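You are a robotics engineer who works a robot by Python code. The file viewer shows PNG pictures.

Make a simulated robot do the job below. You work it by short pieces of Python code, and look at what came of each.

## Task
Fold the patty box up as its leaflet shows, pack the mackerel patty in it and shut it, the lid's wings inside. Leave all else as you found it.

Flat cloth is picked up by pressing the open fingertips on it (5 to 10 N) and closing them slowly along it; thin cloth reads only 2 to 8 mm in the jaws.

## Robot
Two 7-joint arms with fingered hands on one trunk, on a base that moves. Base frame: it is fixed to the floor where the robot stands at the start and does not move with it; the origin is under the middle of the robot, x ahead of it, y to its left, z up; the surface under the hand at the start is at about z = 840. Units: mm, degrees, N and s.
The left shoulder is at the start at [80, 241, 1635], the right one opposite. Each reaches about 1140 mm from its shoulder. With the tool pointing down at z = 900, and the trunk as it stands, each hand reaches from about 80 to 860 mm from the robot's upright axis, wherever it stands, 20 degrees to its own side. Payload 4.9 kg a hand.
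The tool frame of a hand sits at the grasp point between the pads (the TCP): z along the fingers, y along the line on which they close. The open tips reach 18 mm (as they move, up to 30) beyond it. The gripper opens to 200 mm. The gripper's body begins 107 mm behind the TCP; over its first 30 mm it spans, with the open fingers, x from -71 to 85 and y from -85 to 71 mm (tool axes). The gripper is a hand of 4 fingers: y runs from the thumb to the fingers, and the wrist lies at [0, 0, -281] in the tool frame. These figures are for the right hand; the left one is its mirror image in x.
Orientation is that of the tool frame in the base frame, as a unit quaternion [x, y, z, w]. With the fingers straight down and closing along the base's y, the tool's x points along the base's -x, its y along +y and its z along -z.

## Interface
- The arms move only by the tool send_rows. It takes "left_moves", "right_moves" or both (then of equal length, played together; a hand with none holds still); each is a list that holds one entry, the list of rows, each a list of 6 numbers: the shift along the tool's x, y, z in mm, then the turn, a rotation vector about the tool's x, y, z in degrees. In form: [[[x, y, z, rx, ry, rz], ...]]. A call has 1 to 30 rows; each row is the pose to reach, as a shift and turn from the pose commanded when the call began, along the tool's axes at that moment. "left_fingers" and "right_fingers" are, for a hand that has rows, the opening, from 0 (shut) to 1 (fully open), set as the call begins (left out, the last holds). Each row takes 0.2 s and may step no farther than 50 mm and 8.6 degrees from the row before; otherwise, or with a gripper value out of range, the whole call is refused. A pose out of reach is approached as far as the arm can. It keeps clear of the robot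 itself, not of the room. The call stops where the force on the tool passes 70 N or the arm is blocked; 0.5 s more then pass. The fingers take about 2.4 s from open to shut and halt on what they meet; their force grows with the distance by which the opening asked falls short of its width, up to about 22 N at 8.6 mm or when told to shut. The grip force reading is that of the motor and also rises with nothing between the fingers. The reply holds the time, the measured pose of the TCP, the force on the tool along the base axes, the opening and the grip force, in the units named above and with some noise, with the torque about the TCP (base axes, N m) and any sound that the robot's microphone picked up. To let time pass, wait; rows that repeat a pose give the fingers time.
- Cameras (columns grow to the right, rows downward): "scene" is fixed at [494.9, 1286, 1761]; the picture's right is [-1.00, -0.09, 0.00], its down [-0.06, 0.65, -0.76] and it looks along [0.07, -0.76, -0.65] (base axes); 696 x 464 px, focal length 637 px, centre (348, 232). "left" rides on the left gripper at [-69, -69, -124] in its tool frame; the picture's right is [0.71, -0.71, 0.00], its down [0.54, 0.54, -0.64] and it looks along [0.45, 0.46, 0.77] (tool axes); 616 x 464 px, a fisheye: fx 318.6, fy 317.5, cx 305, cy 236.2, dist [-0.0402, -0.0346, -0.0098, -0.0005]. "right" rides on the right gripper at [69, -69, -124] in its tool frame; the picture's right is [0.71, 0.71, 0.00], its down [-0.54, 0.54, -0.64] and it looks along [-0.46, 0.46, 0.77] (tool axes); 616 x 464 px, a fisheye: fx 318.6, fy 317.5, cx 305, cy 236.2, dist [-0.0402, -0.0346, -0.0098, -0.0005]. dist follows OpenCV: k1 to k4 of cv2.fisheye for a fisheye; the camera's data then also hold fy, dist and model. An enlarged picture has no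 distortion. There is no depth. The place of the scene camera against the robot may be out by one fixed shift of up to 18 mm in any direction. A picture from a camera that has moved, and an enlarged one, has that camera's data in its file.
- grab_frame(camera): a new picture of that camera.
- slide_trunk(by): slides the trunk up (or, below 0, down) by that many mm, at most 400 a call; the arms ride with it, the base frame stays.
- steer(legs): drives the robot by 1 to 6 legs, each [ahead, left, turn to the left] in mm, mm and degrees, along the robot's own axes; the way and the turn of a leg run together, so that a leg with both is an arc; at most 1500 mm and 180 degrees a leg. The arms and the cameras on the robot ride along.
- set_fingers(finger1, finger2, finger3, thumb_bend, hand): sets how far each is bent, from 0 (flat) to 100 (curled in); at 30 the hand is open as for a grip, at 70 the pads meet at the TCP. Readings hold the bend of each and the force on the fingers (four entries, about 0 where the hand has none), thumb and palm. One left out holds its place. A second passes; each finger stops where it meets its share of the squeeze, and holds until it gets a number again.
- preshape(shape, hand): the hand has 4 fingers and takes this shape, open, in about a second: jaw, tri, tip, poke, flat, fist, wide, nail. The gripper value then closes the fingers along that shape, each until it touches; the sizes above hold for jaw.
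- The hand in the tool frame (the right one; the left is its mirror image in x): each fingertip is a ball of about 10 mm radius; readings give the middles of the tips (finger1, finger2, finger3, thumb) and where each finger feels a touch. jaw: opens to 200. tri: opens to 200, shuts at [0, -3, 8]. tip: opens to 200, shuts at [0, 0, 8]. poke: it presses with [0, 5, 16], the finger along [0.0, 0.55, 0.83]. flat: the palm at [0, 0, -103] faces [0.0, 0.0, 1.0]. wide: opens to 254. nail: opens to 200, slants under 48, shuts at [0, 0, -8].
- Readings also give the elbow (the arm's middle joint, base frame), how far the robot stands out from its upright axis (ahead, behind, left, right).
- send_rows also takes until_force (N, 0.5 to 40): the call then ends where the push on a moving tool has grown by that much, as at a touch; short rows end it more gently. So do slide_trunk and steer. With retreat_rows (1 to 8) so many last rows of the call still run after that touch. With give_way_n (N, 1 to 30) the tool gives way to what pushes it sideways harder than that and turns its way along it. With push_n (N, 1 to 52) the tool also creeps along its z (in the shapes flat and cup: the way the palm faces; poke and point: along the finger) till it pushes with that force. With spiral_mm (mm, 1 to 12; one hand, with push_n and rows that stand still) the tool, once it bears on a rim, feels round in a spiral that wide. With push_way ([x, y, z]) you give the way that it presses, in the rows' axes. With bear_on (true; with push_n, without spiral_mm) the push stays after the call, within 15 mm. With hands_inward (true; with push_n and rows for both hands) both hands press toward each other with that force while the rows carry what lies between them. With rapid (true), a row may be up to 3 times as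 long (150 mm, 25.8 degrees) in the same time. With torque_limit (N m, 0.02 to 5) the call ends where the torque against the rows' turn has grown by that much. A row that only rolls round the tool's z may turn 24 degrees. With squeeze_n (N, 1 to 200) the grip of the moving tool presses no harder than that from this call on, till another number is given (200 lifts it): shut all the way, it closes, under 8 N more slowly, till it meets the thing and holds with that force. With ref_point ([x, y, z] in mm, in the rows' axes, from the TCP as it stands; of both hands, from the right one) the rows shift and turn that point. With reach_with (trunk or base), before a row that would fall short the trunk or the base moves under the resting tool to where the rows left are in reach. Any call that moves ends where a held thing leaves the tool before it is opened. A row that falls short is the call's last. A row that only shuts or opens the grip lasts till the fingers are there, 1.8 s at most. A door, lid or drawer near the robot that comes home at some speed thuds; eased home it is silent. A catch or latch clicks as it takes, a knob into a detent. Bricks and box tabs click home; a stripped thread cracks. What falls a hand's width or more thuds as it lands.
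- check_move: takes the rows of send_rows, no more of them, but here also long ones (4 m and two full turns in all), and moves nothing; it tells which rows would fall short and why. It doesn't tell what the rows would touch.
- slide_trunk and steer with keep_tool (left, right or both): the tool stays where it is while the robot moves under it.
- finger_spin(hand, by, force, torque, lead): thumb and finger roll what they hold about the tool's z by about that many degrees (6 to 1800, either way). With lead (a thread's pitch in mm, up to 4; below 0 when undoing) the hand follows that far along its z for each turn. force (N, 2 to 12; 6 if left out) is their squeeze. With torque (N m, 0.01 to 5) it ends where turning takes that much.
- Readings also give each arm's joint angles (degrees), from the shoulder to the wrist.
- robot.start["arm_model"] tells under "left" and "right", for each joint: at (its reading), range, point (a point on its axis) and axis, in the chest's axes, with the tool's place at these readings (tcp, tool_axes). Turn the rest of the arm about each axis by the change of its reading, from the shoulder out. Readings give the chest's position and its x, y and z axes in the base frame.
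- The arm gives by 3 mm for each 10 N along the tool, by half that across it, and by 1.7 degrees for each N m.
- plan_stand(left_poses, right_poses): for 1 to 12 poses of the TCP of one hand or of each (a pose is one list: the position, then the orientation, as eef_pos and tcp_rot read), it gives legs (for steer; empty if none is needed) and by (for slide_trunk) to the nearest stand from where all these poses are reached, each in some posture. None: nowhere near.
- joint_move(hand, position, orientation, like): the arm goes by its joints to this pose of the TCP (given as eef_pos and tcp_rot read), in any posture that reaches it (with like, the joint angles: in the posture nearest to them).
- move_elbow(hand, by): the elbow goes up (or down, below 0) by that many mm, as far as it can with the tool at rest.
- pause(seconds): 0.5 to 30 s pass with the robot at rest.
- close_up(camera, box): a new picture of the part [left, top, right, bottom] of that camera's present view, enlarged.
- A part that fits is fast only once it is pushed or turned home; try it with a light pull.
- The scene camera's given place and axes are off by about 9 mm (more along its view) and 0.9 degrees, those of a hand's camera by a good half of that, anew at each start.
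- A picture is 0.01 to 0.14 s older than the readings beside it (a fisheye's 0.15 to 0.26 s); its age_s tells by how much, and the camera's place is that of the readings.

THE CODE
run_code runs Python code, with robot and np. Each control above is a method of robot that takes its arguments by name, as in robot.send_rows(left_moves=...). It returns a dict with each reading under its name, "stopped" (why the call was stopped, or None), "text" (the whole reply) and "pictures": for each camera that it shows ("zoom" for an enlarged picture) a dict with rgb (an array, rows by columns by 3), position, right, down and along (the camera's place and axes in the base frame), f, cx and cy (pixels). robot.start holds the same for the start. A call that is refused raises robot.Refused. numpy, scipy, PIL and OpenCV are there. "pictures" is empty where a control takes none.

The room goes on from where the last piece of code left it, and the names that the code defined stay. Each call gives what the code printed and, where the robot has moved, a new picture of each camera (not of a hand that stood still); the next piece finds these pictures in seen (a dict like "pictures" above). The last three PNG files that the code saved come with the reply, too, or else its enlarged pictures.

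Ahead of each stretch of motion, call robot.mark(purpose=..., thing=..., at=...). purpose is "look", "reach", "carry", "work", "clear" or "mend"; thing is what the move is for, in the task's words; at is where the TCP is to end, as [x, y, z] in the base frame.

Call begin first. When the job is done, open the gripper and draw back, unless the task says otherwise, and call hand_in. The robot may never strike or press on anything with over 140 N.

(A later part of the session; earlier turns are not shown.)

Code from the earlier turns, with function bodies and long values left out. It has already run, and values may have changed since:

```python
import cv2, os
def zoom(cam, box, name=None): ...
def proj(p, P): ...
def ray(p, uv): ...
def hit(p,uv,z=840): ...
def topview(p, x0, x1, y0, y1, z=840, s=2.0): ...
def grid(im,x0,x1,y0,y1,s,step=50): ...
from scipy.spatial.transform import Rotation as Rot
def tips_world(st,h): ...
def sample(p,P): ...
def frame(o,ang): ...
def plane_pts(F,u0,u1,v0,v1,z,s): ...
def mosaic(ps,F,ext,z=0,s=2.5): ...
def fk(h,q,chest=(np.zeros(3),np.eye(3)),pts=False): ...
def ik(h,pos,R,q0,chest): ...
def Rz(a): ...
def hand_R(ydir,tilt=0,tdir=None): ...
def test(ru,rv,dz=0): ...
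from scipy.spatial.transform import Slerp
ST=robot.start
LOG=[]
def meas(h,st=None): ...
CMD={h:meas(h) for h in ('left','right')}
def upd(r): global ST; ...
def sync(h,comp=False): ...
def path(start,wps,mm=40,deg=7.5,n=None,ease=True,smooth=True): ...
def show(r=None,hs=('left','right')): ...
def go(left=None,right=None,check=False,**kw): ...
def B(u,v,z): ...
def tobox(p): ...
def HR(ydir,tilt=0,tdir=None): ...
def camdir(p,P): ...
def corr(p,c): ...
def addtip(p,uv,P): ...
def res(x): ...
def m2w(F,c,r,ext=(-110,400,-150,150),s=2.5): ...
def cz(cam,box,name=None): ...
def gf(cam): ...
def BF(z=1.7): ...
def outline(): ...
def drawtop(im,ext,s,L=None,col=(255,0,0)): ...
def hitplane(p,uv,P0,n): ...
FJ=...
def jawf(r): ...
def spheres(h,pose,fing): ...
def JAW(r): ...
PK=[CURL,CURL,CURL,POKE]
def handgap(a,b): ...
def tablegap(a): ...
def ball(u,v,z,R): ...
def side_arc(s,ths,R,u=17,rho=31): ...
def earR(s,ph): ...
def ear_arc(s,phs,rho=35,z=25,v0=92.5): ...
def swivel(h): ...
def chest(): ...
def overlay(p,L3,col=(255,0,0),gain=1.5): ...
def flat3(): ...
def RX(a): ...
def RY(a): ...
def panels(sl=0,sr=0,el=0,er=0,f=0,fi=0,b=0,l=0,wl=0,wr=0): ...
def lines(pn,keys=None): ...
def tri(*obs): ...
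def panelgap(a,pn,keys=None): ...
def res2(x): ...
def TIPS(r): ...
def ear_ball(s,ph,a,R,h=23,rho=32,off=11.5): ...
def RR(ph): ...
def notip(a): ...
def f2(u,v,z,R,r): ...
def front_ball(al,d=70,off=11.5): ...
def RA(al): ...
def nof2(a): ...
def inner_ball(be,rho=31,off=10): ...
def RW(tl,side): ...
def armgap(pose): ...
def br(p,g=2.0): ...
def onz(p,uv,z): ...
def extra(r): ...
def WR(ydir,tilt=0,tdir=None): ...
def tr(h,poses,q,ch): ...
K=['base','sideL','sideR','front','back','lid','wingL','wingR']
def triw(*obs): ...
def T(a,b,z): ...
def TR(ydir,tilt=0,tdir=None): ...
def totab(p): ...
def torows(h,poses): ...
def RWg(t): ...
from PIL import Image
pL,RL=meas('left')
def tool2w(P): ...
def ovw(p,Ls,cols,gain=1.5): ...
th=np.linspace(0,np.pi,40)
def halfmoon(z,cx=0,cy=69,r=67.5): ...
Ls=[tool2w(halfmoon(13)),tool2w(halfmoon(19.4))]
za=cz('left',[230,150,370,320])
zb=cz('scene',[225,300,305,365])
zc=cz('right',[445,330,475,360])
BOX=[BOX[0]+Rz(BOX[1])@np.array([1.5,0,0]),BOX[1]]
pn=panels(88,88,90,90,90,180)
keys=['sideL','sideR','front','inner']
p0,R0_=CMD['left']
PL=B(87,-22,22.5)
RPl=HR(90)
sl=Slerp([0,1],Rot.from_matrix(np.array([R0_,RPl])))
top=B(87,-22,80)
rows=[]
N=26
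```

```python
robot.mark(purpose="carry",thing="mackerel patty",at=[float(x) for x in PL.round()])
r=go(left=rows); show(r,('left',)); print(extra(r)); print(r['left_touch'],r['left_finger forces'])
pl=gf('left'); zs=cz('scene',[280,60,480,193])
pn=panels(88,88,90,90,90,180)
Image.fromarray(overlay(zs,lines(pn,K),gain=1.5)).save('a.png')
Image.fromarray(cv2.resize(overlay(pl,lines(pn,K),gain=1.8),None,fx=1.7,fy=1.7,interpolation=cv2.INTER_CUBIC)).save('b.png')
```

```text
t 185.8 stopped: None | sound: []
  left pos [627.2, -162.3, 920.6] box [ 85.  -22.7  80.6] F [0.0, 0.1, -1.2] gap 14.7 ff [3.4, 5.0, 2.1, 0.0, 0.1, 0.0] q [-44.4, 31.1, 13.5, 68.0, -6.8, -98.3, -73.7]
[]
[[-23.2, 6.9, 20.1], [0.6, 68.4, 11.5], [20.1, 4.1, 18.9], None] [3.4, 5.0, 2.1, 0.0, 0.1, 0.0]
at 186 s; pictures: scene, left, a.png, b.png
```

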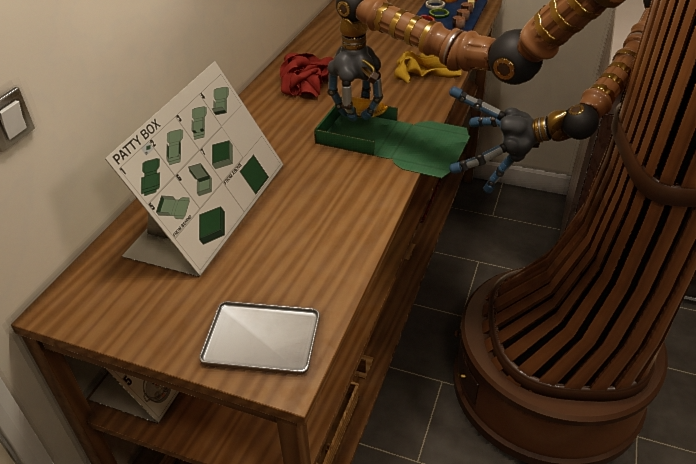

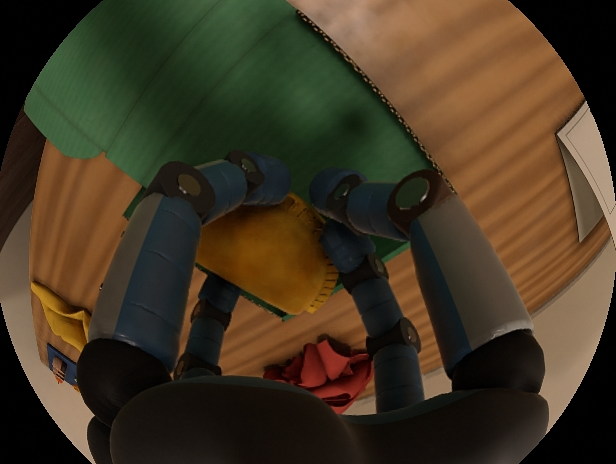

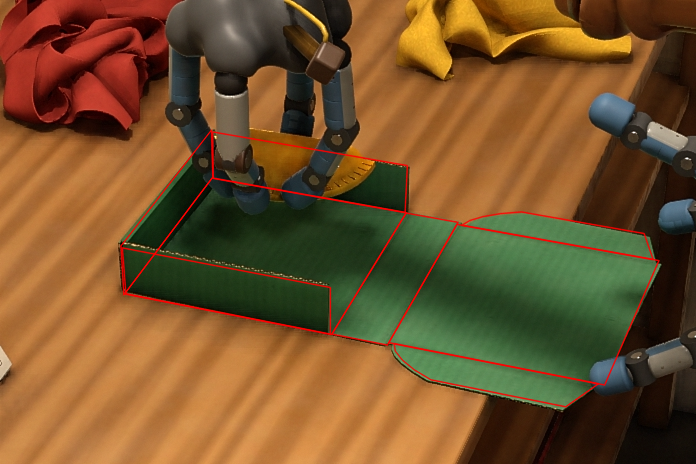

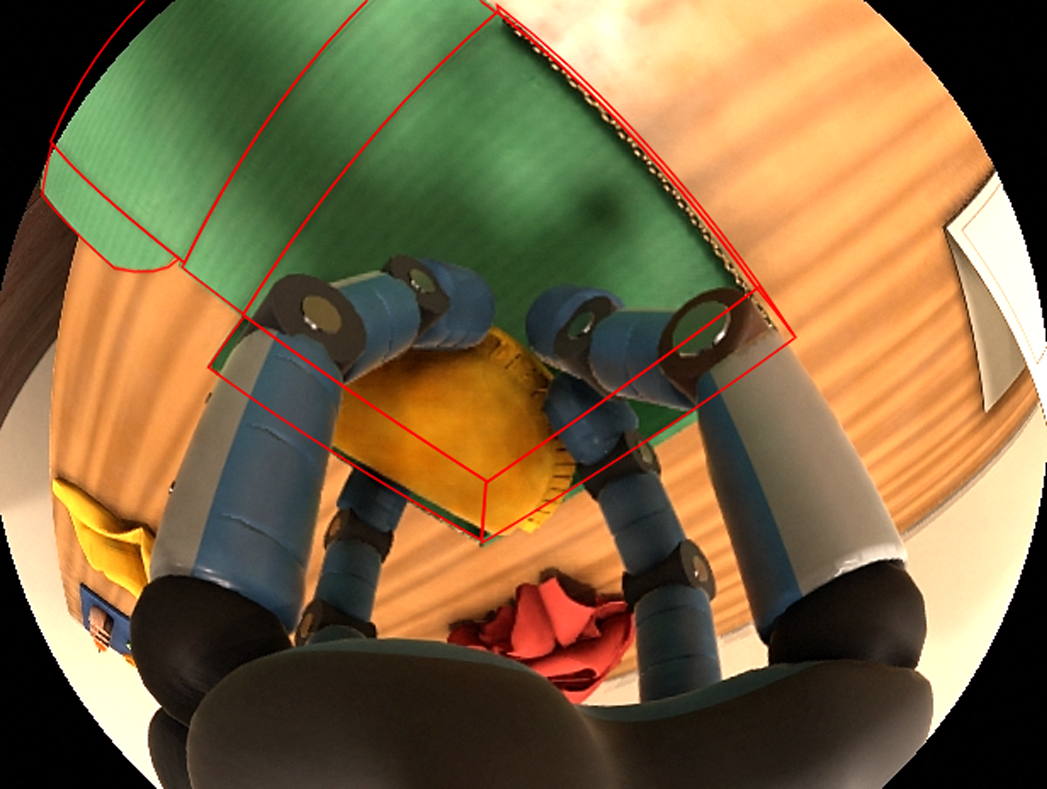

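```python
tgt=B(88,-21,19.5)
r=go(left=path(CMD['left'],[(B(88,-21,32),RPl)],mm=14)); show(r,('left',))
if not r['stopped']:
    r=go(left=path(CMD['left'],[(tgt,RPl)],mm=2.5,ease=False),until_force=2.0); show(r,('left',)); print(extra(r))
print(r['left_touch'],r['left_finger forces'])
zs=cz('scene',[300,70,420,160]); Image.fromarray(np.array(br(zs,1.7))).save('a.png')
```

```text
t 187.2 stopped: None | sound: []
  left pos [625.8, -162.8, 872.8] box [ 86.2 -21.9  32.8] F [0.0, -0.7, -1.9] gap 14.7 ff [3.4, 5.1, 2.1, 0.1, 0.0, 0.0] q [-44.8, 31.2, 14.9, 61.3, -7.5, -91.7, -73.7]
t 188.8 stopped: stopped in row 5 (left hand): the force on the tool changed by as much as was asked; the commanded pose now lies on the row's line, as far along as the tool got | sound: []
  left pos [625.2, -165.3, 864.9] box [ 86.1 -19.3  24.9] F [0.5, 0.8, 0.2] gap 14.6 ff [3.8, 5.0, 2.3, 0.1, 0.0, 0.0] q [-44.7, 31.3, 14.7, 59.9, -7.4, -90.5, -73.5]
["stopped in row 5 (left hand): the force on the tool changed by as much as was asked; the commanded pose now lies on the row's line, as far along as the tool got"]
[[-22.7, 7.0, 18.4], [0.3, 68.2, 10.6], [21.1, 4.1, 17.6], None] [3.8, 5.0, 2.3, 0.1, 0.0, 0.0]
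at 189 s; pictures: scene, left, a.png
```

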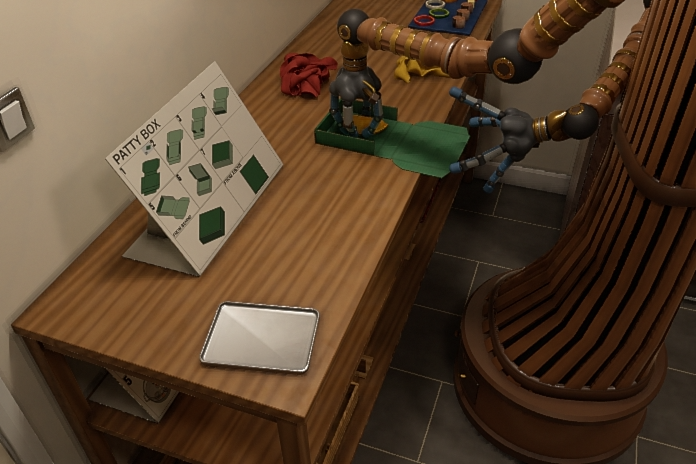

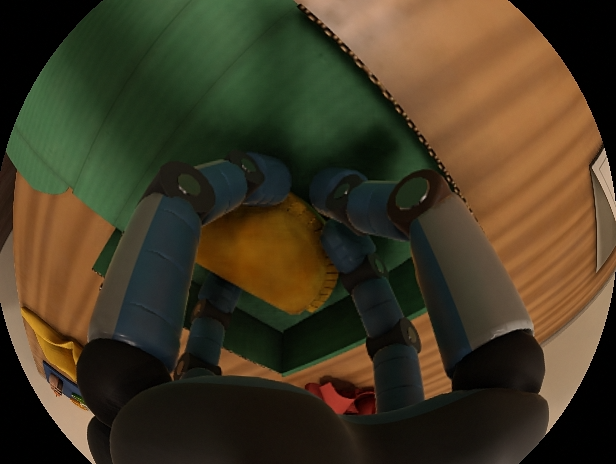

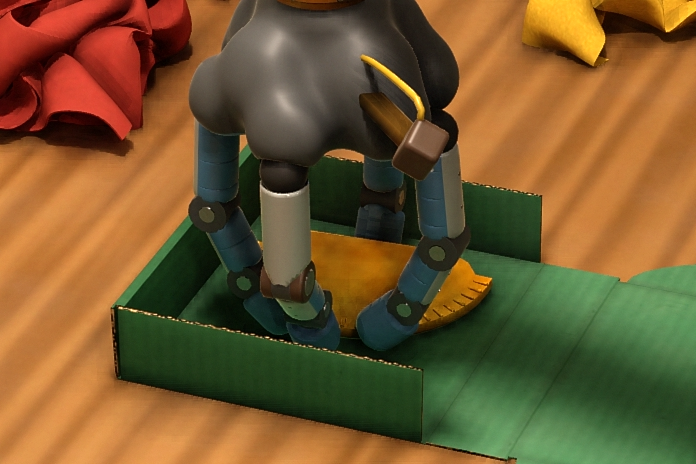

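```python
last=None
for l in LOG:
    s=(l.get('left_shape'),l.get('right_shape'))
    if s!=last: print(l.get('time'),s); last=s
print(FJ); print(PK)
for l in LOG[-22:]:
    print(l.get('time'),l.get('left_shape'),l.get('left_bend'),[np.hypot(t[0],t[1]).round(0).item() for t in l.get('left_fingertips')],[t[2] for t in l.get('left_fingertips')],l.get('left_finger forces'))
D=[]
for l in LOG:
    for h in ('left','right'):
        for b,t in zip(l[h+'_bend'],l[h+'_fingertips']): D.append((b,np.hypot(t[0],t[1]),t[2]))
D=np.array(D)
for b in np.unique(D[:,0]):
    m=D[:,0]==b; print(int(b),np.median(D[m,1]).round(1),np.median(D[m,2]).round(1),end=' | ')
```

```text
2.5 ('jaw', 'jaw')
9.1 ('poke', 'jaw')
16.2 ('poke', 'tip')
24.1 ('poke', 'fingers')
47.7 ('tip', 'fingers')
58.5 ('tip', 'poke')
69.2 ('fingers', 'poke')
91.7 ('fingers', 'tip')
{110: [(58, -112), (95, -57), (107, -18), (110, 8)], 59: [(58, -112), (85, -54), (75, -14), (59, 8)], 10: [(58, -112), (55, -48), (30, -12), (10, 8)], 137: [(58, -112), (104, -66), (128, -33), (137, -9)], 146: [(58, -112), (106, -70), (134, -38), (146, -13)]}
[[(58, -112), (90, -56), (57, -31), (32, -37)], [(58, -112), (90, -56), (57, -31), (32, -37)], [(58, -112), (90, -56), (57, -31), (32, -37)], [(58, -112), (40, -50), (12, -16), (-4, 6)]]
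149.0 fingers [59.0, 71.0, 59.0, 39.0] [37.0, 7.0, 37.0, 91.0] [7.4, 6.4, 8.1, 9.3] [0.0, 0.0, 0.0, 0.0, 0.0, 0.1]
150.3 fingers [59.0, 71.0, 59.0, 39.0] [37.0, 7.0, 37.0, 91.0] [7.4, 6.4, 8.1, 9.3] [0.1, 0.1, 0.0, 0.1, 0.0, 0.0]
155.5 fingers [59.0, 71.0, 59.0, 39.0] [37.0, 7.0, 37.0, 91.0] [7.4, 6.4, 8.1, 9.3] [0.0, 0.0, 0.1, 0.0, 0.0, 0.1]
157.1 fingers [59.0, 71.0, 59.0, 38.0] [37.0, 7.0, 37.0, 98.0] [7.4, 6.4, 8.1, 7.1] [0.0, 0.0, 0.0, 0.0, 0.1, 0.0]
158.2 fingers [59.0, 71.0, 59.0, 45.0] [37.0, 7.0, 37.0, 79.0] [7.9, 6.4, 8.5, 10.0] [4.1, 0.1, 4.6, 0.0, 10.4, 0.1]
159.6 fingers [59.0, 71.0, 59.0, 49.0] [37.0, 7.0, 36.0, 61.0] [8.0, 6.4, 8.1, 8.3] [0.0, 0.0, 0.1, 0.0, 0.3, 0.0]
163.7 fingers [59.0, 71.0, 59.0, 51.0] [37.0, 7.0, 36.0, 54.0] [8.0, 6.4, 8.1, 6.0] [0.1, 0.1, 0.0, 0.0, 0.0, 0.1]
165.0 fingers [62.0, 68.0, 62.0, 59.0] [29.0, 16.0, 29.0, 43.0] [7.9, 6.2, 7.8, 12.0] [0.0, 0.1, 0.0, 0.1, 0.0, 0.1]
167.0 fingers [65.0, 56.0, 65.0, 68.0] [22.0, 43.0, 23.0, 15.0] [8.8, 12.4, 9.3, 7.6] [0.1, 0.0, 0.0, 0.0, 0.0, 0.0]
168.3 fingers [65.0, 49.0, 65.0, 68.0] [22.0, 62.0, 23.0, 15.0] [8.8, 12.2, 9.3, 7.6] [0.1, 0.0, 0.0, 0.1, 0.0, 0.1]
169.8 fingers [65.0, 40.0, 65.0, 68.0] [22.0, 85.0, 23.0, 15.0] [8.8, 9.0, 9.3, 7.6] [0.0, 0.0, 0.1, 0.0, 0.0, 0.0]
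171.7 fingers [65.0, 38.0, 65.0, 68.0] [23.0, 90.0, 22.0, 15.0] [7.9, 8.4, 8.3, 7.6] [0.2, 0.0, 1.9, 0.1, 0.2, 0.0]
173.0 fingers [65.0, 43.0, 65.0, 68.0] [22.0, 78.0, 22.0, 15.0] [8.4, 8.9, 8.3, 7.6] [1.2, 2.3, 2.3, 0.0, 0.3, 0.0]
174.0 fingers [66.0, 43.0, 65.0, 68.0] [21.0, 77.0, 22.0, 15.0] [7.4, 8.9, 8.3, 7.6] [1.3, 2.1, 2.5, 0.1, 0.4, 0.0]
174.8 fingers [65.0, 43.0, 65.0, 68.0] [23.0, 77.0, 22.0, 14.0] [7.3, 8.9, 8.3, 7.9] [2.5, 2.7, 0.9, 0.1, 1.6, 0.0]
175.3 fingers [65.0, 43.0, 65.0, 68.0] [22.0, 77.0, 22.0, 16.0] [7.9, 8.4, 8.4, 7.9] [1.5, 2.4, 2.3, 0.1, 0.1, 0.0]
176.1 fingers [65.0, 43.0, 65.0, 68.0] [22.0, 76.0, 22.0, 16.0] [8.3, 8.0, 8.4, 7.9] [4.6, 5.9, 1.6, 0.0, 0.0, 0.0]
177.6 fingers [64.0, 44.0, 65.0, 68.0] [24.0, 76.0, 22.0, 16.0] [8.9, 8.0, 8.4, 7.9] [3.9, 5.1, 1.9, 0.1, 0.1, 0.1]
179.6 fingers [64.0, 44.0, 65.0, 68.0] [24.0, 76.0, 22.0, 16.0] [8.9, 8.0, 8.4, 7.9] [3.9, 5.0, 2.0, 0.0, 0.0, 0.0]
185.8 fingers [64.0, 44.0, 65.0, 68.0] [25.0, 76.0, 22.0, 16.0] [8.9, 8.0, 8.8, 7.9] [3.4, 5.0, 2.1, 0.0, 0.1, 0.0]
187.2 fingers [64.0, 44.0, 65.0, 68.0] [25.0, 76.0, 22.0, 16.0] [8.9, 8.0, 8.8, 7.9] [3.4, 5.1, 2.1, 0.1, 0.0, 0.0]
188.8 fingers [64.0, 44.0, 65.0, 68.0] [25.0, 76.0, 22.0, 16.0] [8.9, 8.0, 8.8, 7.9] [3.8, 5.0, 2.3, 0.1, 0.0, 0.0]
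0 144.5 -12.5 | 9 138.9 -10.5 | 10 138.9 -9.3 | 11 136.7 -7.0 | 13 133.1 -3.1 | 14 131.1 -1.1 | 16 129.5 -1.1 | 17 127.5 1.6 | 18 125.8 2.2 | 19 125.8 2.2 | 24 118.8 4.8 | 25 117.0 6.2 | 26 115.8 5.9 | 27 114.6 5.7 | 28 112.0 8.6 | 29 109.5 8.0 | 30 109.8 7.9 | 31 108.2 8.2 | 32 104.8 8.5 | 34 99.0 9.2 | 35 97.6 9.5 | 37 98.2 8.9 | 38 93.9 7.8 | 39 90.5 9.3 | 40 85.3 9.0 | 41 82.1 11.0 | 43 77.2 8.9 | 44 76.4 8.0 | 45 78.5 10.0 | 47 65.6 10.0 | 48 65.0 7.4 | 49 61.6 8.0 | 50 59.6 7.9 | 51 57.1 7.8 | 52 55.5 6.6 | 53 53.5 7.2 | 56 42.4 9.8 | 58 40.2 9.1 | 59 37.2 8.1 | 60 30.7 7.6 | 61 34.0 6.8 | 62 29.2 7.8 | 63 25.9 8.1 | 64 23.8 8.9 | 65 22.0 8.4 | 66 17.0 5.8 | 67 10.4 3.0 | 68 15.6 7.8 | 69 14.8 5.6 | 71 7.3 6.4 | 75 33.9 -38.7 | 76 31.9 -36.9 | 77 1.1 9.0 | 78 0.4 7.3 | 79 3.7 7.0 | 80 0.4 7.9 | 81 0.8 7.7 | 82 0.4 7.9 | 83 0.7 8.3 |
at 189 s; pictures: none, as the robot has not moved
```

```python
def RB(t): return HR(-90,t,180)   # right hand in box frame: y toward robot's left (-v), fingers tilted toward the front wall
print(np.round(RB(66)-RWg(66),3))
def rfing(r,r1=146,r3=146): return [jawf(r1),jawf(r),jawf(r3),jawf(r)]
def lowest(a): 
    z=a[0][:,2]-a[1]; i=z.argmin(); return i,z[i]
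def leftpose(R,fing,u,v,z=842.3):
    a=spheres('left',(np.zeros(3),R),fing); i,zz=lowest(a)
    p=B(u,v,0)-a[0][i]; p[2]=z-zz
    return (p,R),a[2][i]
pnW=panels(88,88,90,90,90,180,0,0,92,92)
res=[]
Rsp=[spheres('right',(B(345,0,z),RB(68)),rfing(110)) for z in (-22,0,25)]
for r2 in (85,20):
  fing=[jawf(24),jawf(r2),jawf(22),jawf(15)]
  for yd in (45,65,90,115,135):
    for tilt in (0,10,20,30):
      for td in ((0,30,60,90) if tilt else (0,)):
        for v in (-30,-10,10):
            R=HR(yd,tilt,td); pose,lab=leftpose(R,fing,210+50,v)
            a=spheres('left',pose,fing)
            g=min(handgap(a,b)[0] for b in Rsp)
            if g<8: continue
            gp=panelgap(a,pnW,['wingL','wingR','sideL','sideR'])[0]
            res.append((min(g,gp),g,gp,r2,yd,tilt,td,v,str(lab)))
res.sort(reverse=True)
for r2 in (85,20):
    for x in [x for x in res if x[3]==r2][:14]: print(x)
for x in [x for x in res if x[5]<=10][:10]: print(x)
```

```text
[[ 0. -0. -0.]
 [-0. -0. -0.]
 [ 0. -0. -0.]]
(23.4, np.float64(32.0), 23.4, 85, 45, 30, 0, 10, 'f3.tip')
(np.float64(18.0), np.float64(18.0), 19.4, 85, 45, 20, 0, 10, 'f3.tip')
(15.7, np.float64(29.9), 15.7, 85, 45, 30, 30, 10, 'f4.tip')
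(15.3, np.float64(24.5), 15.3, 85, 65, 30, 0, -10, 'f3.tip')
(np.float64(15.2), np.float64(15.2), 29.0, 85, 45, 30, 30, -10, 'f4.tip')
(14.5, np.float64(20.3), 14.5, 85, 65, 30, 60, 10, 'f4.tip')
(14.4, np.float64(15.8), 14.4, 85, 65, 20, 0, -10, 'f3.tip')
(np.float64(14.2), np.float64(14.2), 18.2, 85, 45, 30, 0, -10, 'f3.tip')
(10.8, np.float64(27.1), 10.8, 85, 65, 30, 30, 10, 'f3.tip')
(9.1, np.float64(16.6), 9.1, 85, 65, 30, 60, -10, 'f4.tip')
(np.float64(8.8), np.float64(8.8), 11.3, 85, 65, 0, 0, -30, 'f1.tip')
(np.float64(8.4), np.float64(8.4), 18.7, 85, 45, 20, 30, -10, 'f4.tip')
(6.8, np.float64(11.1), 6.8, 85, 135, 30, 0, -30, 'f2.tip')
(5.3, np.float64(9.3), 5.3, 85, 90, 30, 30, -10, 'f3.tip')
(np.float64(26.9), np.float64(26.9), 30.1, 20, 45, 30, 30, 10, 'f4.tip')
(np.float64(25.6), np.float64(25.6), 36.6, 20, 45, 30, 0, 10, 'f3.tip')
(np.float64(20.3), np.float64(20.3), 27.1, 20, 65, 30, 60, 10, 'f4.tip')
(np.float64(18.0), np.float64(18.0), 37.3, 20, 45, 20, 0, 10, 'f3.tip')
(np.float64(17.2), np.float64(17.2), 27.6, 20, 45, 20, 30, 10, 'f4.tip')
(np.float64(16.2), np.float64(16.2), 19.8, 20, 65, 20, 30, 10, 'f3.tip')
(15.3, np.float64(24.5), 15.3, 20, 65, 30, 0, -10, 'f3.tip')
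(15.0, np.float64(15.8), 15.0, 20, 65, 20, 0, -10, 'f3.tip')
(13.9, np.float64(26.8), 13.9, 20, 65, 30, 30, 10, 'f3.tip')
(np.float64(13.4), np.float64(13.4), 16.2, 20, 135, 30, 0, 10, 'f3.tip')
(np.float64(12.9), np.float64(12.9), 30.4, 20, 45, 30, 30, -10, 'f4.tip')
(np.float64(12.6), np.float64(12.6), 18.2, 20, 45, 30, 0, -10, 'f3.tip')
(np.float64(12.2), np.float64(12.2), 32.2, 20, 135, 30, 30, -10, 'f3.tip')
(np.float64(9.6), np.float64(9.6), 12.5, 20, 115, 30, 0, 10, 'f3.tip')
(np.float64(8.8), np.float64(8.8), 23.1, 20, 65, 0, 0, -30, 'f1.tip')
(np.float64(8.8), np.float64(8.8), 11.3, 85, 65, 0, 0, -30, 'f1.tip')
(-2.2, np.float64(12.8), -2.2, 85, 115, 10, 0, -10, 'f2.tip')
(-12.0, np.float64(11.4), -12.0, 85, 115, 10, 0, 10, 'f2.tip')
at 189 s; pictures: none, as the robot has not moved
```

```python
robot.mark(purpose="clear",thing="mackerel patty",at=[float(x) for x in B(88,-21,85).round()])
r=upd(robot.set_fingers(hand='left',finger1=62,finger2=40,finger3=62)); show(r,('left',)); print(extra(r)); print(r['left_fingertips'],r.get('left_touch'),r['left_bend'])
zs=cz('scene',[300,70,420,160]); Image.fromarray(np.array(br(zs,1.7))).save('a.png')
pl=gf('left'); Image.fromarray(cv2.resize(overlay(pl,lines(pn,K),gain=2.2),None,fx=1.7,fy=1.7,interpolation=cv2.INTER_CUBIC)).save('b.png')
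```

```text
t 189.8 stopped: None | sound: []
  left pos [625.2, -165.4, 865.1] box [ 86.1 -19.2  25.1] F [0.2, 0.3, 0.0] gap 17.7 ff [0.0, 0.0, 0.0, 0.0, 0.1, 0.0] q [-44.7, 31.3, 14.8, 60.0, -7.3, -90.4, -73.5]
[]
[[-29.6, 0.3, 7.3], [0.2, 85.0, 8.1], [28.6, -1.2, 7.8], [-0.4, -15.7, 7.9]] None [62.0, 40.0, 62.0, 68.0]
at 190 s; pictures: scene, left, a.png, b.png
```

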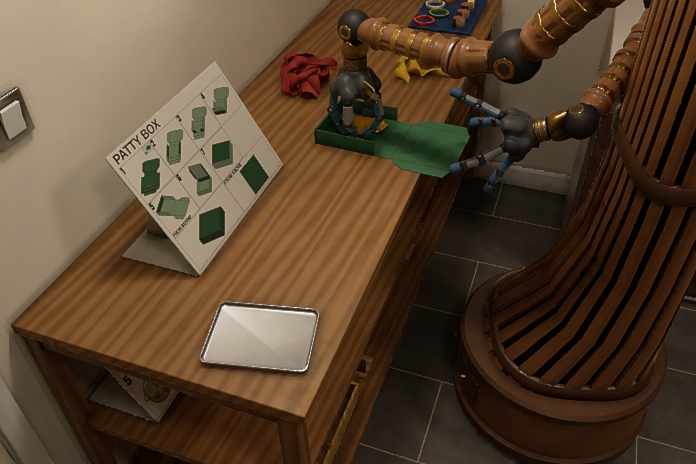

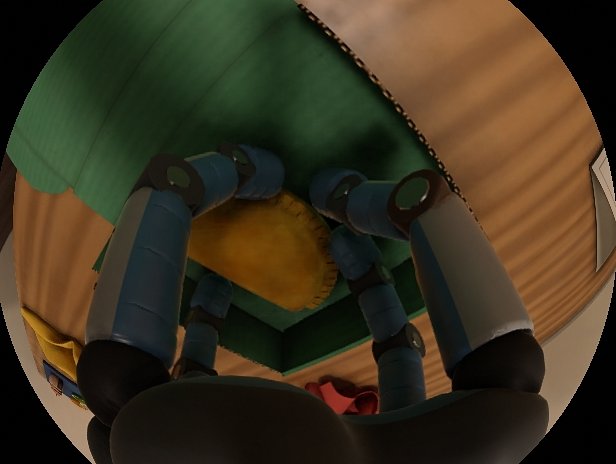

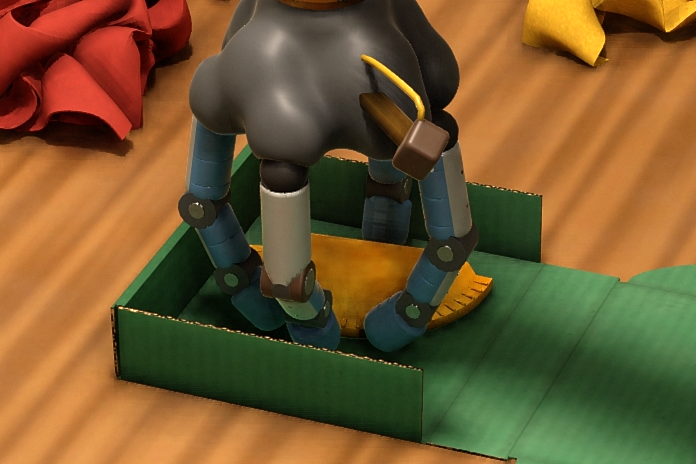

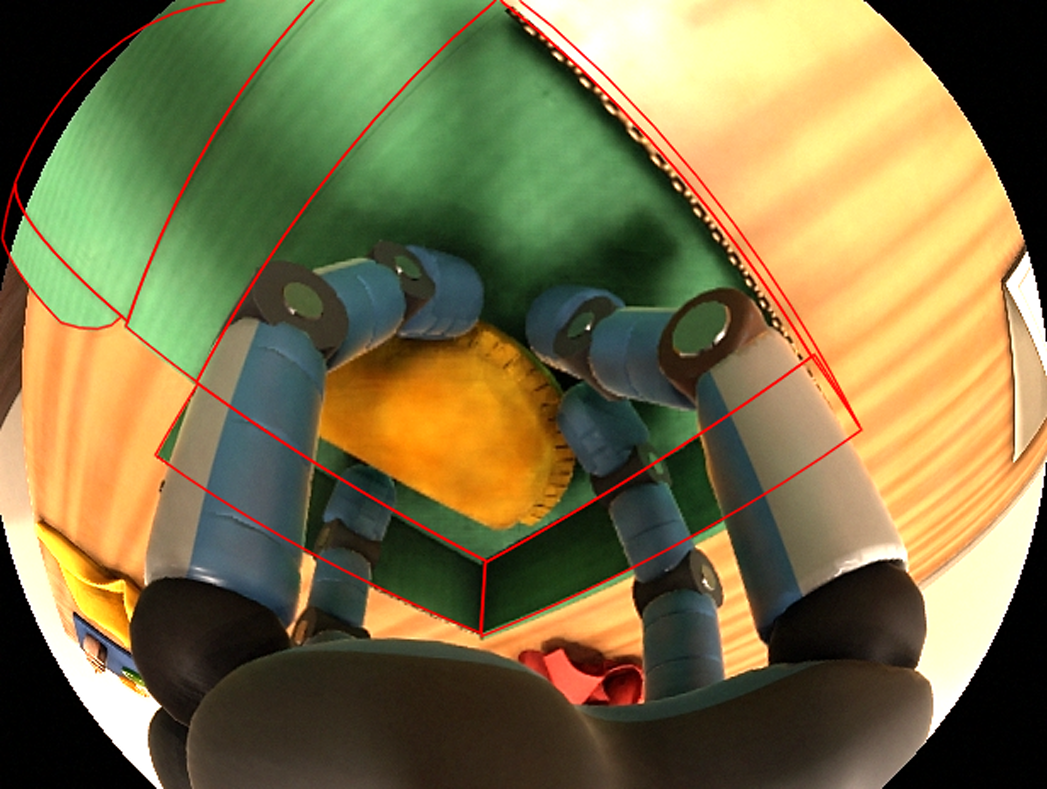

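```python
LF=[jawf(29.6),jawf(85),jawf(28.6),jawf(15.7)]
RLp=HR(55,25,10)
poseL,lab=leftpose(RLp,LF,210+46,0); print(lab,tobox(poseL[0]).round(1))
a=spheres('left',poseL,LF)
for i in np.where(np.char.endswith(a[2],'tip'))[0]: print(a[2][i],tobox(a[0][i]).round(1))
print([handgap(a,b) for b in Rsp],panelgap(a,pnW,['wingL','wingR','sideL','sideR']))
sync('left')
pa_=(poseL[0]+[0,0,8],RLp)
rowsL=path(CMD['left'],[(B(90,-19,58),HR(90)),(B(150,-16,80),HR(80,7,10)),(B(240,-5,62),HR(60,21,10)),pa_],mm=30,deg=6)
TIL=67
rowsR=path(CMD['right'],[(B(386,-5,8),RB(TIL)),(B(384,-2,-20),RB(TIL)),(B(345,0,-23),RB(TIL))],n=len(rowsL))
print(tobox(CMD['right'][0]).round(1))
for l,rr in zip(rowsL,rowsR):
    a=spheres('left',l,LF); b=spheres('right',rr,rfing(110))
    print(tobox(l[0]).round(),panelgap(a,pn,keys),tobox(rr[0]).round(),panelgap(b,pn,['lid','wingL','wingR']),tablegap(b),handgap(a,b)[0])
go(left=rowsL,right=rowsR,check=True);
```

```text
f3.tip [274.2 -17.3  28.6]
f1.tip [299.9 -34.1  30.2]
f2.tip [320.8  51.9  46.7]
f3.tip [256.    0.   12.8]
f4.tip [269.6 -29.4  16.7]
[(np.float64(22.1), np.str_('f2.0'), np.str_('f3.tip')), (np.float64(22.3), np.str_('f2.0'), np.str_('f3.tip')), (np.float64(25.0), np.str_('kn'), np.str_('f3.tip'))] (17.7, 'f4.1', 'wingR')
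[378.6  -0.1  25. ]
[ 87. -19.  42.] (11.7, 'f2.2', 'sideL') [381.  -2.  21.] (10.6, 'f4.tip', 'wingL') (np.float64(68.7), np.str_('f2.tip')) 165.4
[ 95. -19.  64.] (18.3, 'f2.tip', 'sideL') [385.  -5.  12.] (8.1, 'f4.tip', 'wingL') (np.float64(71.3), np.str_('f2.tip')) 160.3
[124. -18.  76.] (25.9, 'f2.tip', 'sideL') [386.  -5.   3.] (7.3, 'f4.tip', 'wingL') (np.float64(71.3), np.str_('f2.tip')) 132.7
[154. -16.  80.] (30.3, 'f2.tip', 'sideL') [385.  -4.  -9.] (11.9, 'f4.tip', 'wingL') (np.float64(70.8), np.str_('f2.tip')) 107.0
[177. -12.  78.] (43.8, 'f2.tip', 'sideL') [384.  -3. -18.] (18.3, 'f4.2', 'wingL') (np.float64(69.9), np.str_('f2.tip')) 90.5
[199.  -9.  74.] (52.5, 'f4.1', 'sideR') [382.  -1. -21.] (19.2, 'f4.2', 'wingL') (np.float64(67.9), np.str_('f2.tip')) 74.4
[220.  -6.  69.] (55.0, 'f4.1', 'sideR') [376.  -1. -22.] (16.8, 'f4.2', 'wingL') (np.float64(61.3), np.str_('f2.tip')) 54.9
[240.  -5.  62.] (55.4, 'f4.1', 'sideR') [365.  -0. -23.] (13.2, 'f4.2', 'wingL') (np.float64(50.9), np.str_('f2.tip')) 34.9
[263. -12.  47.] (52.6, 'f4.1', 'sideR') [352.  -0. -23.] (8.1, 'f4.1', 'wingL') (np.float64(37.7), np.str_('f2.tip')) 29.8
[274. -17.  37.] (53.4, 'f4.0', 'sideR') [345.   0. -23.] (4.2, 'f2.1', 'wingR') (np.float64(30.5), np.str_('f2.tip')) 22.8
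every row is in reach
left fingertips at the last pose, as now bent (base frame): [[423.0, -93.0, 877.0], [380.0, -169.0, 893.0], [457.0, -136.0, 860.0], [451.0, -105.0, 864.0]]
right fingertips at the last pose, as now bent (base frame): [[306.0, -95.0, 691.0], [405.0, -9.0, 815.0], [412.0, -125.0, 957.0], [347.0, -221.0, 815.0]]
at 190 s; pictures: scene
```

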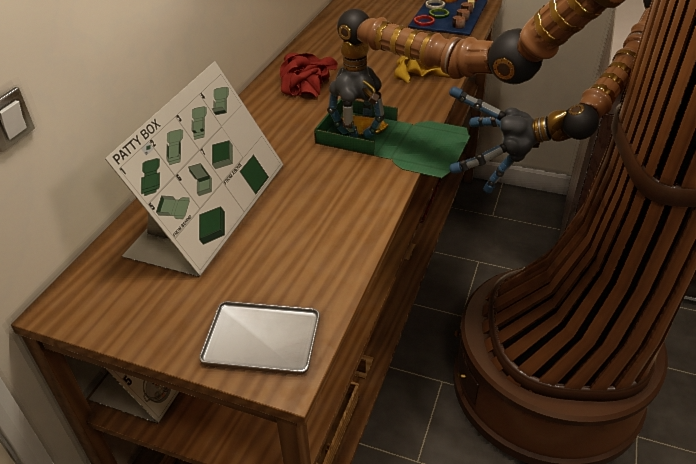

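```python
def lidpt(b,l,s,d):
    b=np.radians(b); t=b+np.radians(l)
    return np.array([166+43*np.cos(b)+s*np.cos(t)-d*np.sin(t), 2+43*np.sin(b)+s*np.sin(t)+d*np.cos(t)])
def pinch(b,l,tilt,s=128,d=20,v=0):
    u,z=lidpt(b,l,s,d); R=RB(tilt); return (B(u,v,z)-8*R[:,2],R)
q=np.array(ST['right_joint angles']); ch=chest()
for (b,l,t) in [(0,0,67),(12,8,67),(24,16,66),(35,25,62),(45,35,54),(55,45,44),(65,55,30),(75,62,14),(84,66,2),(90,73,-10)]:
    P=pinch(b,l,t); q,e=ik('right',P[0],P[1],q,ch)
    a=spheres('right',P,rfing(97,70,146))
    pnn=panels(88,88,90,90,90,180,b,l,90,90)
    print(b,l,t,tobox(P[0]).round(),q.round(),round(e,1),panelgap(a,pnn,['lid','back']),panelgap(a,pnn,['sideL','sideR','front']),tablegap(a))
```

```text
0 0 67 [344.  -0.  25.] [-30. -33. -19. 102. -85. -61.  10.] 0.0 (10.8, 'f4.tip', 'lid') (160.8, 'f2.tip', 'sideR') (np.float64(35.6), np.str_('f2.tip'))
12 8 67 [329.   0.  77.] [-33. -34. -17. 110. -80. -63.   2.] 0.0 (10.1, 'f4.2', 'lid') (148.1, 'f4.tip', 'sideL') (np.float64(43.9), np.str_('f1.tip'))
24 16 66 [298.  -0. 120.] [-35. -34. -14. 118. -73. -63.  -7.] 0.0 (0.2, 'f4.1', 'lid') (134.2, 'f4.tip', 'sideL') (np.float64(47.7), np.str_('f1.tip'))
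35 25 62 [255.   0. 151.] [-34. -31.  -9. 124. -61. -63. -20.] 0.0 (-4.3, 'f4.1', 'lid') (121.8, 'f2.tip', 'sideR') (np.float64(74.2), np.str_('f1.2'))
45 35 54 [205.  -0. 167.] [-30. -25.  -4. 127. -44. -67. -37.] 0.0 (-3.0, 'f4.1', 'lid') (112.0, 'f2.tip', 'sideR') (np.float64(94.4), np.str_('f1.2'))
55 45 44 [154.   0. 166.] [-24. -16.  -0. 126. -28. -75. -51.] 0.0 (-1.8, 'f4.1', 'lid') (105.1, 'f4.tip', 'sideL') (np.float64(100.7), np.str_('f1.tip'))
65 55 30 [107.   0. 149.] [-18.  -4.   3. 119. -15. -88. -62.] 0.0 (-1.3, 'f4.2', 'lid') (87.1, 'f4.tip', 'sideL') (np.float64(96.3), np.str_('f1.tip'))
75 62 14 [ 72.  -0. 124.] [ -19.    8.   11.  106.   -7. -101.  -69.] 0.0 (-1.3, 'f4.2', 'lid') (61.5, 'f4.tip', 'sideL') (np.float64(88.8), np.str_('f1.tip'))
84 66 2 [50. -0. 99.] [ -58.   39.   81.   92.  -38.  -95. -101.] 0.0 (-1.3, 'f4.2', 'lid') (36.8, 'f4.tip', 'sideL') (np.float64(78.5), np.str_('f1.tip'))
90 73 -10 [36. -0. 71.] [ -45.   57.   96.   75.  -62.  -87. -109.] 0.0 (-1.4, 'f4.2', 'lid') (8.9, 'f4.tip', 'sideL') (np.float64(48.1), np.str_('f3.tip'))
at 190 s; pictures: none, as the robot has not moved
```

```python
for l in LOG:
    for h in ('left','right'):
        if l[h+'_shape']=='tip':
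            key=(h,tuple(l[h+'_bend']))
            if key!=globals().get('lk_'+h):
                print(l['time'],h,l[h+'_finger_gap'],l[h+'_bend'],[(np.hypot(t[0],t[1]).round(0).item(),t[2]) for t in l[h+'_fingertips']],l[h+'_finger forces'],l.get(h+'_touch'),tobox(l[h+'_eef_pos'])[2].round())
                globals()['lk_'+h]=key
```

```text
16.2 right 200.0 [0.0, 30.0, 0.0, 30.0] [(143.0, -9.7), (110.0, 8.0), (142.0, -9.7), (109.0, 7.5)] [0.1, 0.0, 0.1, 0.0, 0.0, 0.1] None 41.0
17.2 right 199.2 [0.0, 30.0, 0.0, 29.0] [(146.0, -13.5), (110.0, 8.0), (147.0, -13.2), (109.0, 7.5)] [0.0, 0.0, 0.0, 0.1, 0.0, 0.1] None 22.0
22.8 right 199.4 [0.0, 30.0, 0.0, 30.0] [(146.0, -13.5), (110.0, 8.8), (147.0, -13.2), (110.0, 8.9)] [0.0, 0.0, 0.1, 0.0, 0.1, 0.0] None 36.0
47.7 left 193.2 [0.0, 31.0, 0.0, 31.0] [(143.0, -9.8), (107.0, 8.8), (144.0, -11.2), (108.0, 9.0)] [0.0, 0.0, 0.0, 0.0, 0.1, 0.0] None 136.0
48.7 left 156.2 [0.0, 41.0, 0.0, 37.0] [(143.0, -11.2), (83.0, 7.2), (146.0, -12.0), (88.0, 8.1)] [0.0, 0.0, 0.1, 0.0, 0.0, 0.0] None 135.0
55.0 left 49.4 [0.0, 60.0, 0.0, 60.0] [(146.0, -12.9), (35.0, 8.6), (146.0, -14.5), (35.0, 8.1)] [0.0, 0.0, 0.0, 0.0, 0.0, 0.0] None 35.0
56.9 left 49.9 [0.0, 65.0, 0.0, 60.0] [(145.0, -12.3), (26.0, 3.3), (145.0, -12.5), (27.0, 3.7)] [0.0, 7.5, 0.0, 0.0, 14.5, 0.1] [None, [-0.5, 22.8, 15.2], None, [-1.6, -27.2, 14.2]] 17.0
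58.5 left 51.1 [0.0, 60.0, 0.0, 59.0] [(144.0, -11.7), (34.0, 8.4), (147.0, -13.6), (38.0, 9.4)] [0.0, 15.8, 0.0, 0.1, 14.3, 0.1] [None, [-0.3, 32.0, 18.6], None, [-1.0, -39.3, 20.1]] 20.0
60.4 left 50.6 [0.0, 59.0, 0.0, 60.0] [(145.0, -12.1), (36.0, 9.3), (147.0, -13.6), (37.0, 10.0)] [0.0, 14.8, 0.0, 0.0, 5.3, 0.0] [None, [-0.8, 35.5, 20.3], None, [-1.5, -38.9, 20.0]] 23.0
65.6 left 50.0 [0.0, 60.0, 0.0, 60.0] [(145.0, -12.1), (35.0, 8.0), (147.0, -13.6), (34.0, 7.5)] [0.0, 12.8, 0.0, 0.0, 6.8, 0.0] [None, [1.1, 33.0, 19.5], None, [-0.5, -36.2, 19.2]] 21.0
91.7 right 193.9 [0.0, 31.0, 0.0, 32.0] [(144.0, -11.4), (109.0, 8.3), (143.0, -11.3), (106.0, 10.2)] [0.1, 0.0, 0.0, 0.0, 0.1, 0.1] None -76.0
94.9 right 199.6 [0.0, 30.0, 0.0, 30.0] [(145.0, -12.5), (110.0, 7.7), (146.0, -13.3), (111.0, 8.6)] [0.1, 1.4, 0.0, 0.1, 0.1, 0.0] [None, [-5.4, 118.5, 7.4], None, None] -22.0
97.4 right 62.8 [0.0, 61.0, 0.0, 56.0] [(145.0, -12.6), (35.0, 5.6), (144.0, -11.4), (42.0, 7.1)] [0.0, 1.5, 0.0, 0.1, 0.0, 0.0] [None, [-2.0, 40.8, 13.0], None, None] 65.0
99.7 right 59.7 [0.0, 58.0, 0.0, 58.0] [(146.0, -12.9), (39.0, 7.6), (146.0, -12.5), (40.0, 9.1)] [0.1, 0.5, 0.0, 0.1, 0.0, 0.0] [None, [-0.5, 64.6, 0.0], None, None] 61.0
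114.8 right 31.3 [0.0, 63.0, 0.0, 64.0] [(146.0, -12.9), (26.0, 8.1), (146.0, -12.5), (26.0, 8.4)] [0.0, 2.4, 0.0, 0.0, 0.0, 0.0] [None, [-5.2, 24.0, 19.0], None, None] 33.0
115.9 right 29.6 [11.0, 67.0, 13.0, 65.0] [(136.0, -5.1), (20.0, 6.4), (135.0, -4.0), (19.0, 5.1)] [0.0, 2.9, 0.1, 0.0, 1.9, 0.0] [None, [-1.4, 14.6, 11.3], None, [0.0, -9.8, 6.9]] 28.0
117.5 right 20.9 [24.0, 69.0, 26.0, 66.0] [(119.0, 4.7), (15.0, 5.6), (116.0, 5.9), (14.0, 4.5)] [1.2, 10.2, 0.0, 0.0, 7.6, 0.0] [[117.5, -1.9, 12.7], [0.3, 9.5, 7.1], None, [0.0, -5.4, 4.8]] 26.0
118.3 right 20.2 [24.0, 69.0, 26.0, 67.0] [(119.0, 4.7), (15.0, 5.6), (116.0, 5.9), (13.0, 4.9)] [1.9, 16.4, 0.0, 0.1, 14.3, 0.0] [[116.5, -1.4, 13.6], [-0.6, 7.8, 6.7], None, [-0.7, -5.7, 5.0]] 27.0
120.8 right 24.4 [24.0, 68.0, 26.0, 65.0] [(118.0, 4.9), (18.0, 6.2), (116.0, 5.9), (16.0, 4.9)] [0.0, 1.9, 0.0, 0.0, 1.9, 0.1] [None, [-0.3, 10.2, 8.7], None, [-0.2, -8.2, 4.6]] 22.0
122.8 right 21.3 [25.0, 71.0, 26.0, 66.0] [(117.0, 4.8), (13.0, 4.7), (116.0, 5.9), (12.0, 3.9)] [1.0, 12.9, 0.1, 0.0, 12.6, 0.0] [[115.4, -0.2, 12.7], [-0.2, 5.1, 4.9], None, [-0.1, -6.0, 3.4]] 20.0
125.6 right 17.1 [25.0, 71.0, 26.0, 67.0] [(118.0, 6.3), (10.0, 4.4), (115.0, 5.6), (10.0, 3.0)] [1.3, 14.0, 0.1, 0.1, 11.4, 0.1] [[115.0, 1.8, 14.9], [0.2, 2.9, 4.1], None, [0.3, -2.7, 2.7]] 21.0
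128.9 right 19.0 [24.0, 71.0, 26.0, 66.0] [(118.0, 5.5), (12.0, 4.5), (116.0, 6.6), (12.0, 4.1)] [0.4, 1.1, 0.0, 0.0, 1.1, 0.1] [[114.8, 1.3, 14.1], [0.6, 3.9, 4.8], None, [0.6, -3.7, 3.4]] 20.0
130.6 right 28.1 [0.0, 65.0, 0.0, 64.0] [(144.0, -13.6), (24.0, 7.7), (142.0, -9.7), (23.0, 8.1)] [0.0, 0.1, 0.1, 0.0, 0.1, 0.1] None 62.0
133.4 right 27.6 [0.0, 64.0, 0.0, 64.0] [(144.0, -13.6), (24.0, 8.9), (140.0, -8.4), (23.0, 8.1)] [0.0, 0.1, 0.0, 0.0, 0.1, 0.0] None 74.0
135.2 right 95.7 [0.0, 51.0, 0.0, 51.0] [(144.0, -13.6), (57.0, 7.8), (140.0, -8.4), (58.0, 9.1)] [0.0, 0.0, 0.0, 0.1, 0.1, 0.0] None 78.0
141.8 right 198.5 [0.0, 30.0, 0.0, 31.0] [(144.0, -13.6), (110.0, 7.9), (140.0, -8.4), (108.0, 8.2)] [0.0, 0.0, 0.0, 0.0, 0.0, 0.1] None 149.0
150.3 right 179.9 [17.0, 35.0, 11.0, 34.0] [(130.0, -2.1), (98.0, 9.5), (135.0, -3.8), (99.0, 9.2)] [0.0, 5.2, 6.7, 0.0, 6.3, 0.1] [None, [1.1, 91.8, 9.3], [-128.0, 0.1, -1.6], [0.1, -92.2, 6.2]] 39.0
155.5 right 186.4 [26.0, 35.0, 13.0, 32.0] [(116.0, 5.8), (98.0, 9.5), (132.0, -2.6), (99.0, 9.2)] [0.0, 5.7, 5.8, 0.0, 5.6, 0.0] [None, [1.4, 90.4, 8.9], [-124.3, -1.4, -0.4], [-0.4, -92.5, 9.3]] 40.0
157.1 right 186.5 [26.0, 35.0, 14.0, 32.0] [(116.0, 5.8), (98.0, 9.5), (131.0, -1.1), (99.0, 9.2)] [0.0, 5.8, 5.2, 0.0, 5.8, 0.1] [None, [1.5, 91.8, 9.0], [-124.6, -1.5, 0.6], [0.3, -91.7, 9.1]] 41.0
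159.6 right 198.0 [0.0, 30.0, 0.0, 29.0] [(144.0, -12.0), (110.0, 8.7), (139.0, -6.9), (109.0, 8.0)] [0.0, 0.0, 0.0, 0.0, 0.0, 0.0] None 41.0
163.7 right 198.4 [0.0, 30.0, 0.0, 30.0] [(142.0, -10.9), (110.0, 8.7), (145.0, -12.9), (109.0, 7.9)] [0.0, 0.0, 0.0, 0.0, 0.0, 0.0] None 27.0
at 190 s; pictures: none, as the robot has not moved
```

```python
rowsR=path(CMD['right'],[(B(387,-4,8),RB(TIL)),(B(385,-2,-19),RB(TIL)),(B(353,0,-22),RB(TIL))],n=len(rowsL))
robot.mark(purpose="reach",thing="patty box lid and wings",at=[float(x) for x in poseL[0].round()])
r=go(left=rowsL,right=rowsR); show(r); print(extra(r))
if not r['stopped']:
    r=go(left=path(CMD['left'],[(poseL[0]-[0,0,6],RLp)],mm=2.0,ease=False),until_force=9); show(r); print(extra(r)); print(r['left_touch'])
zs=cz('scene',[300,60,520,207]); pl=gf('left'); pr=gf('right')
Image.fromarray(overlay(zs,lines(pn,K),gain=1.5)).save('a.png')
Image.fromarray(cv2.resize(overlay(pl,lines(pn,K),gain=2.0),None,fx=1.7,fy=1.7,interpolation=cv2.INTER_CUBIC)).save('b.png')
Image.fromarray(cv2.resize(overlay(pr,lines(pn,K),gain=2.0),None,fx=1.7,fy=1.7,interpolation=cv2.INTER_CUBIC)).save('c.png')
```

```text
t 192.9 stopped: None | sound: []
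  left pos [443.8, -115.5, 875.9] box [274.2 -18.5  35.9] F [-0.7, -0.2, 0.1] gap 17.7 ff [0.0, 0.0, 0.0, 0.0, 0.0, 0.1] q [-35.7, 19.7, -2.4, 74.9, 15.1, -115.3, -98.6]
  right pos [361.2, -110.1, 818.4] box [355.2  -1.5 -21.6] F [0.2, 0.4, 0.7] gap 198.4 ff [0.1, 0.1, 0.0, 0.0, 0.0, 0.1] q [-29.3, -31.4, -20.6, 93.6, -88.3, -61.0, 17.5]
[]
t 195.0 stopped: stopped in row 7 (left hand): the force on the tool changed by as much as was asked; the commanded pose now lies on the row's line, as far along as the tool got | sound: []
  left pos [444.3, -116.0, 868.6] box [273.6 -18.2  28.6] F [-1.2, -1.1, 4.5] gap 17.3 ff [0.0, 0.0, 5.0, 0.0, 0.0, 0.0] q [-35.6, 19.7, -2.6, 73.8, 15.2, -114.1, -98.9]
  right pos [361.2, -110.3, 818.4] box [355.2  -1.4 -21.6] F [-0.6, 0.1, 0.3] gap 198.4 ff [0.0, 0.1, 0.0, 0.0, 0.0, 0.1] q [-29.2, -31.3, -20.6, 93.6, -88.3, -61.0, 17.5]
["stopped in row 7 (left hand): the force on the tool changed by as much as was asked; the commanded pose now lies on the row's line, as far along as the tool got"]
[None, None, [25.9, -7.1, 18.5], None]
at 195 s; pictures: scene, right, left, a.png, b.png, c.png
```

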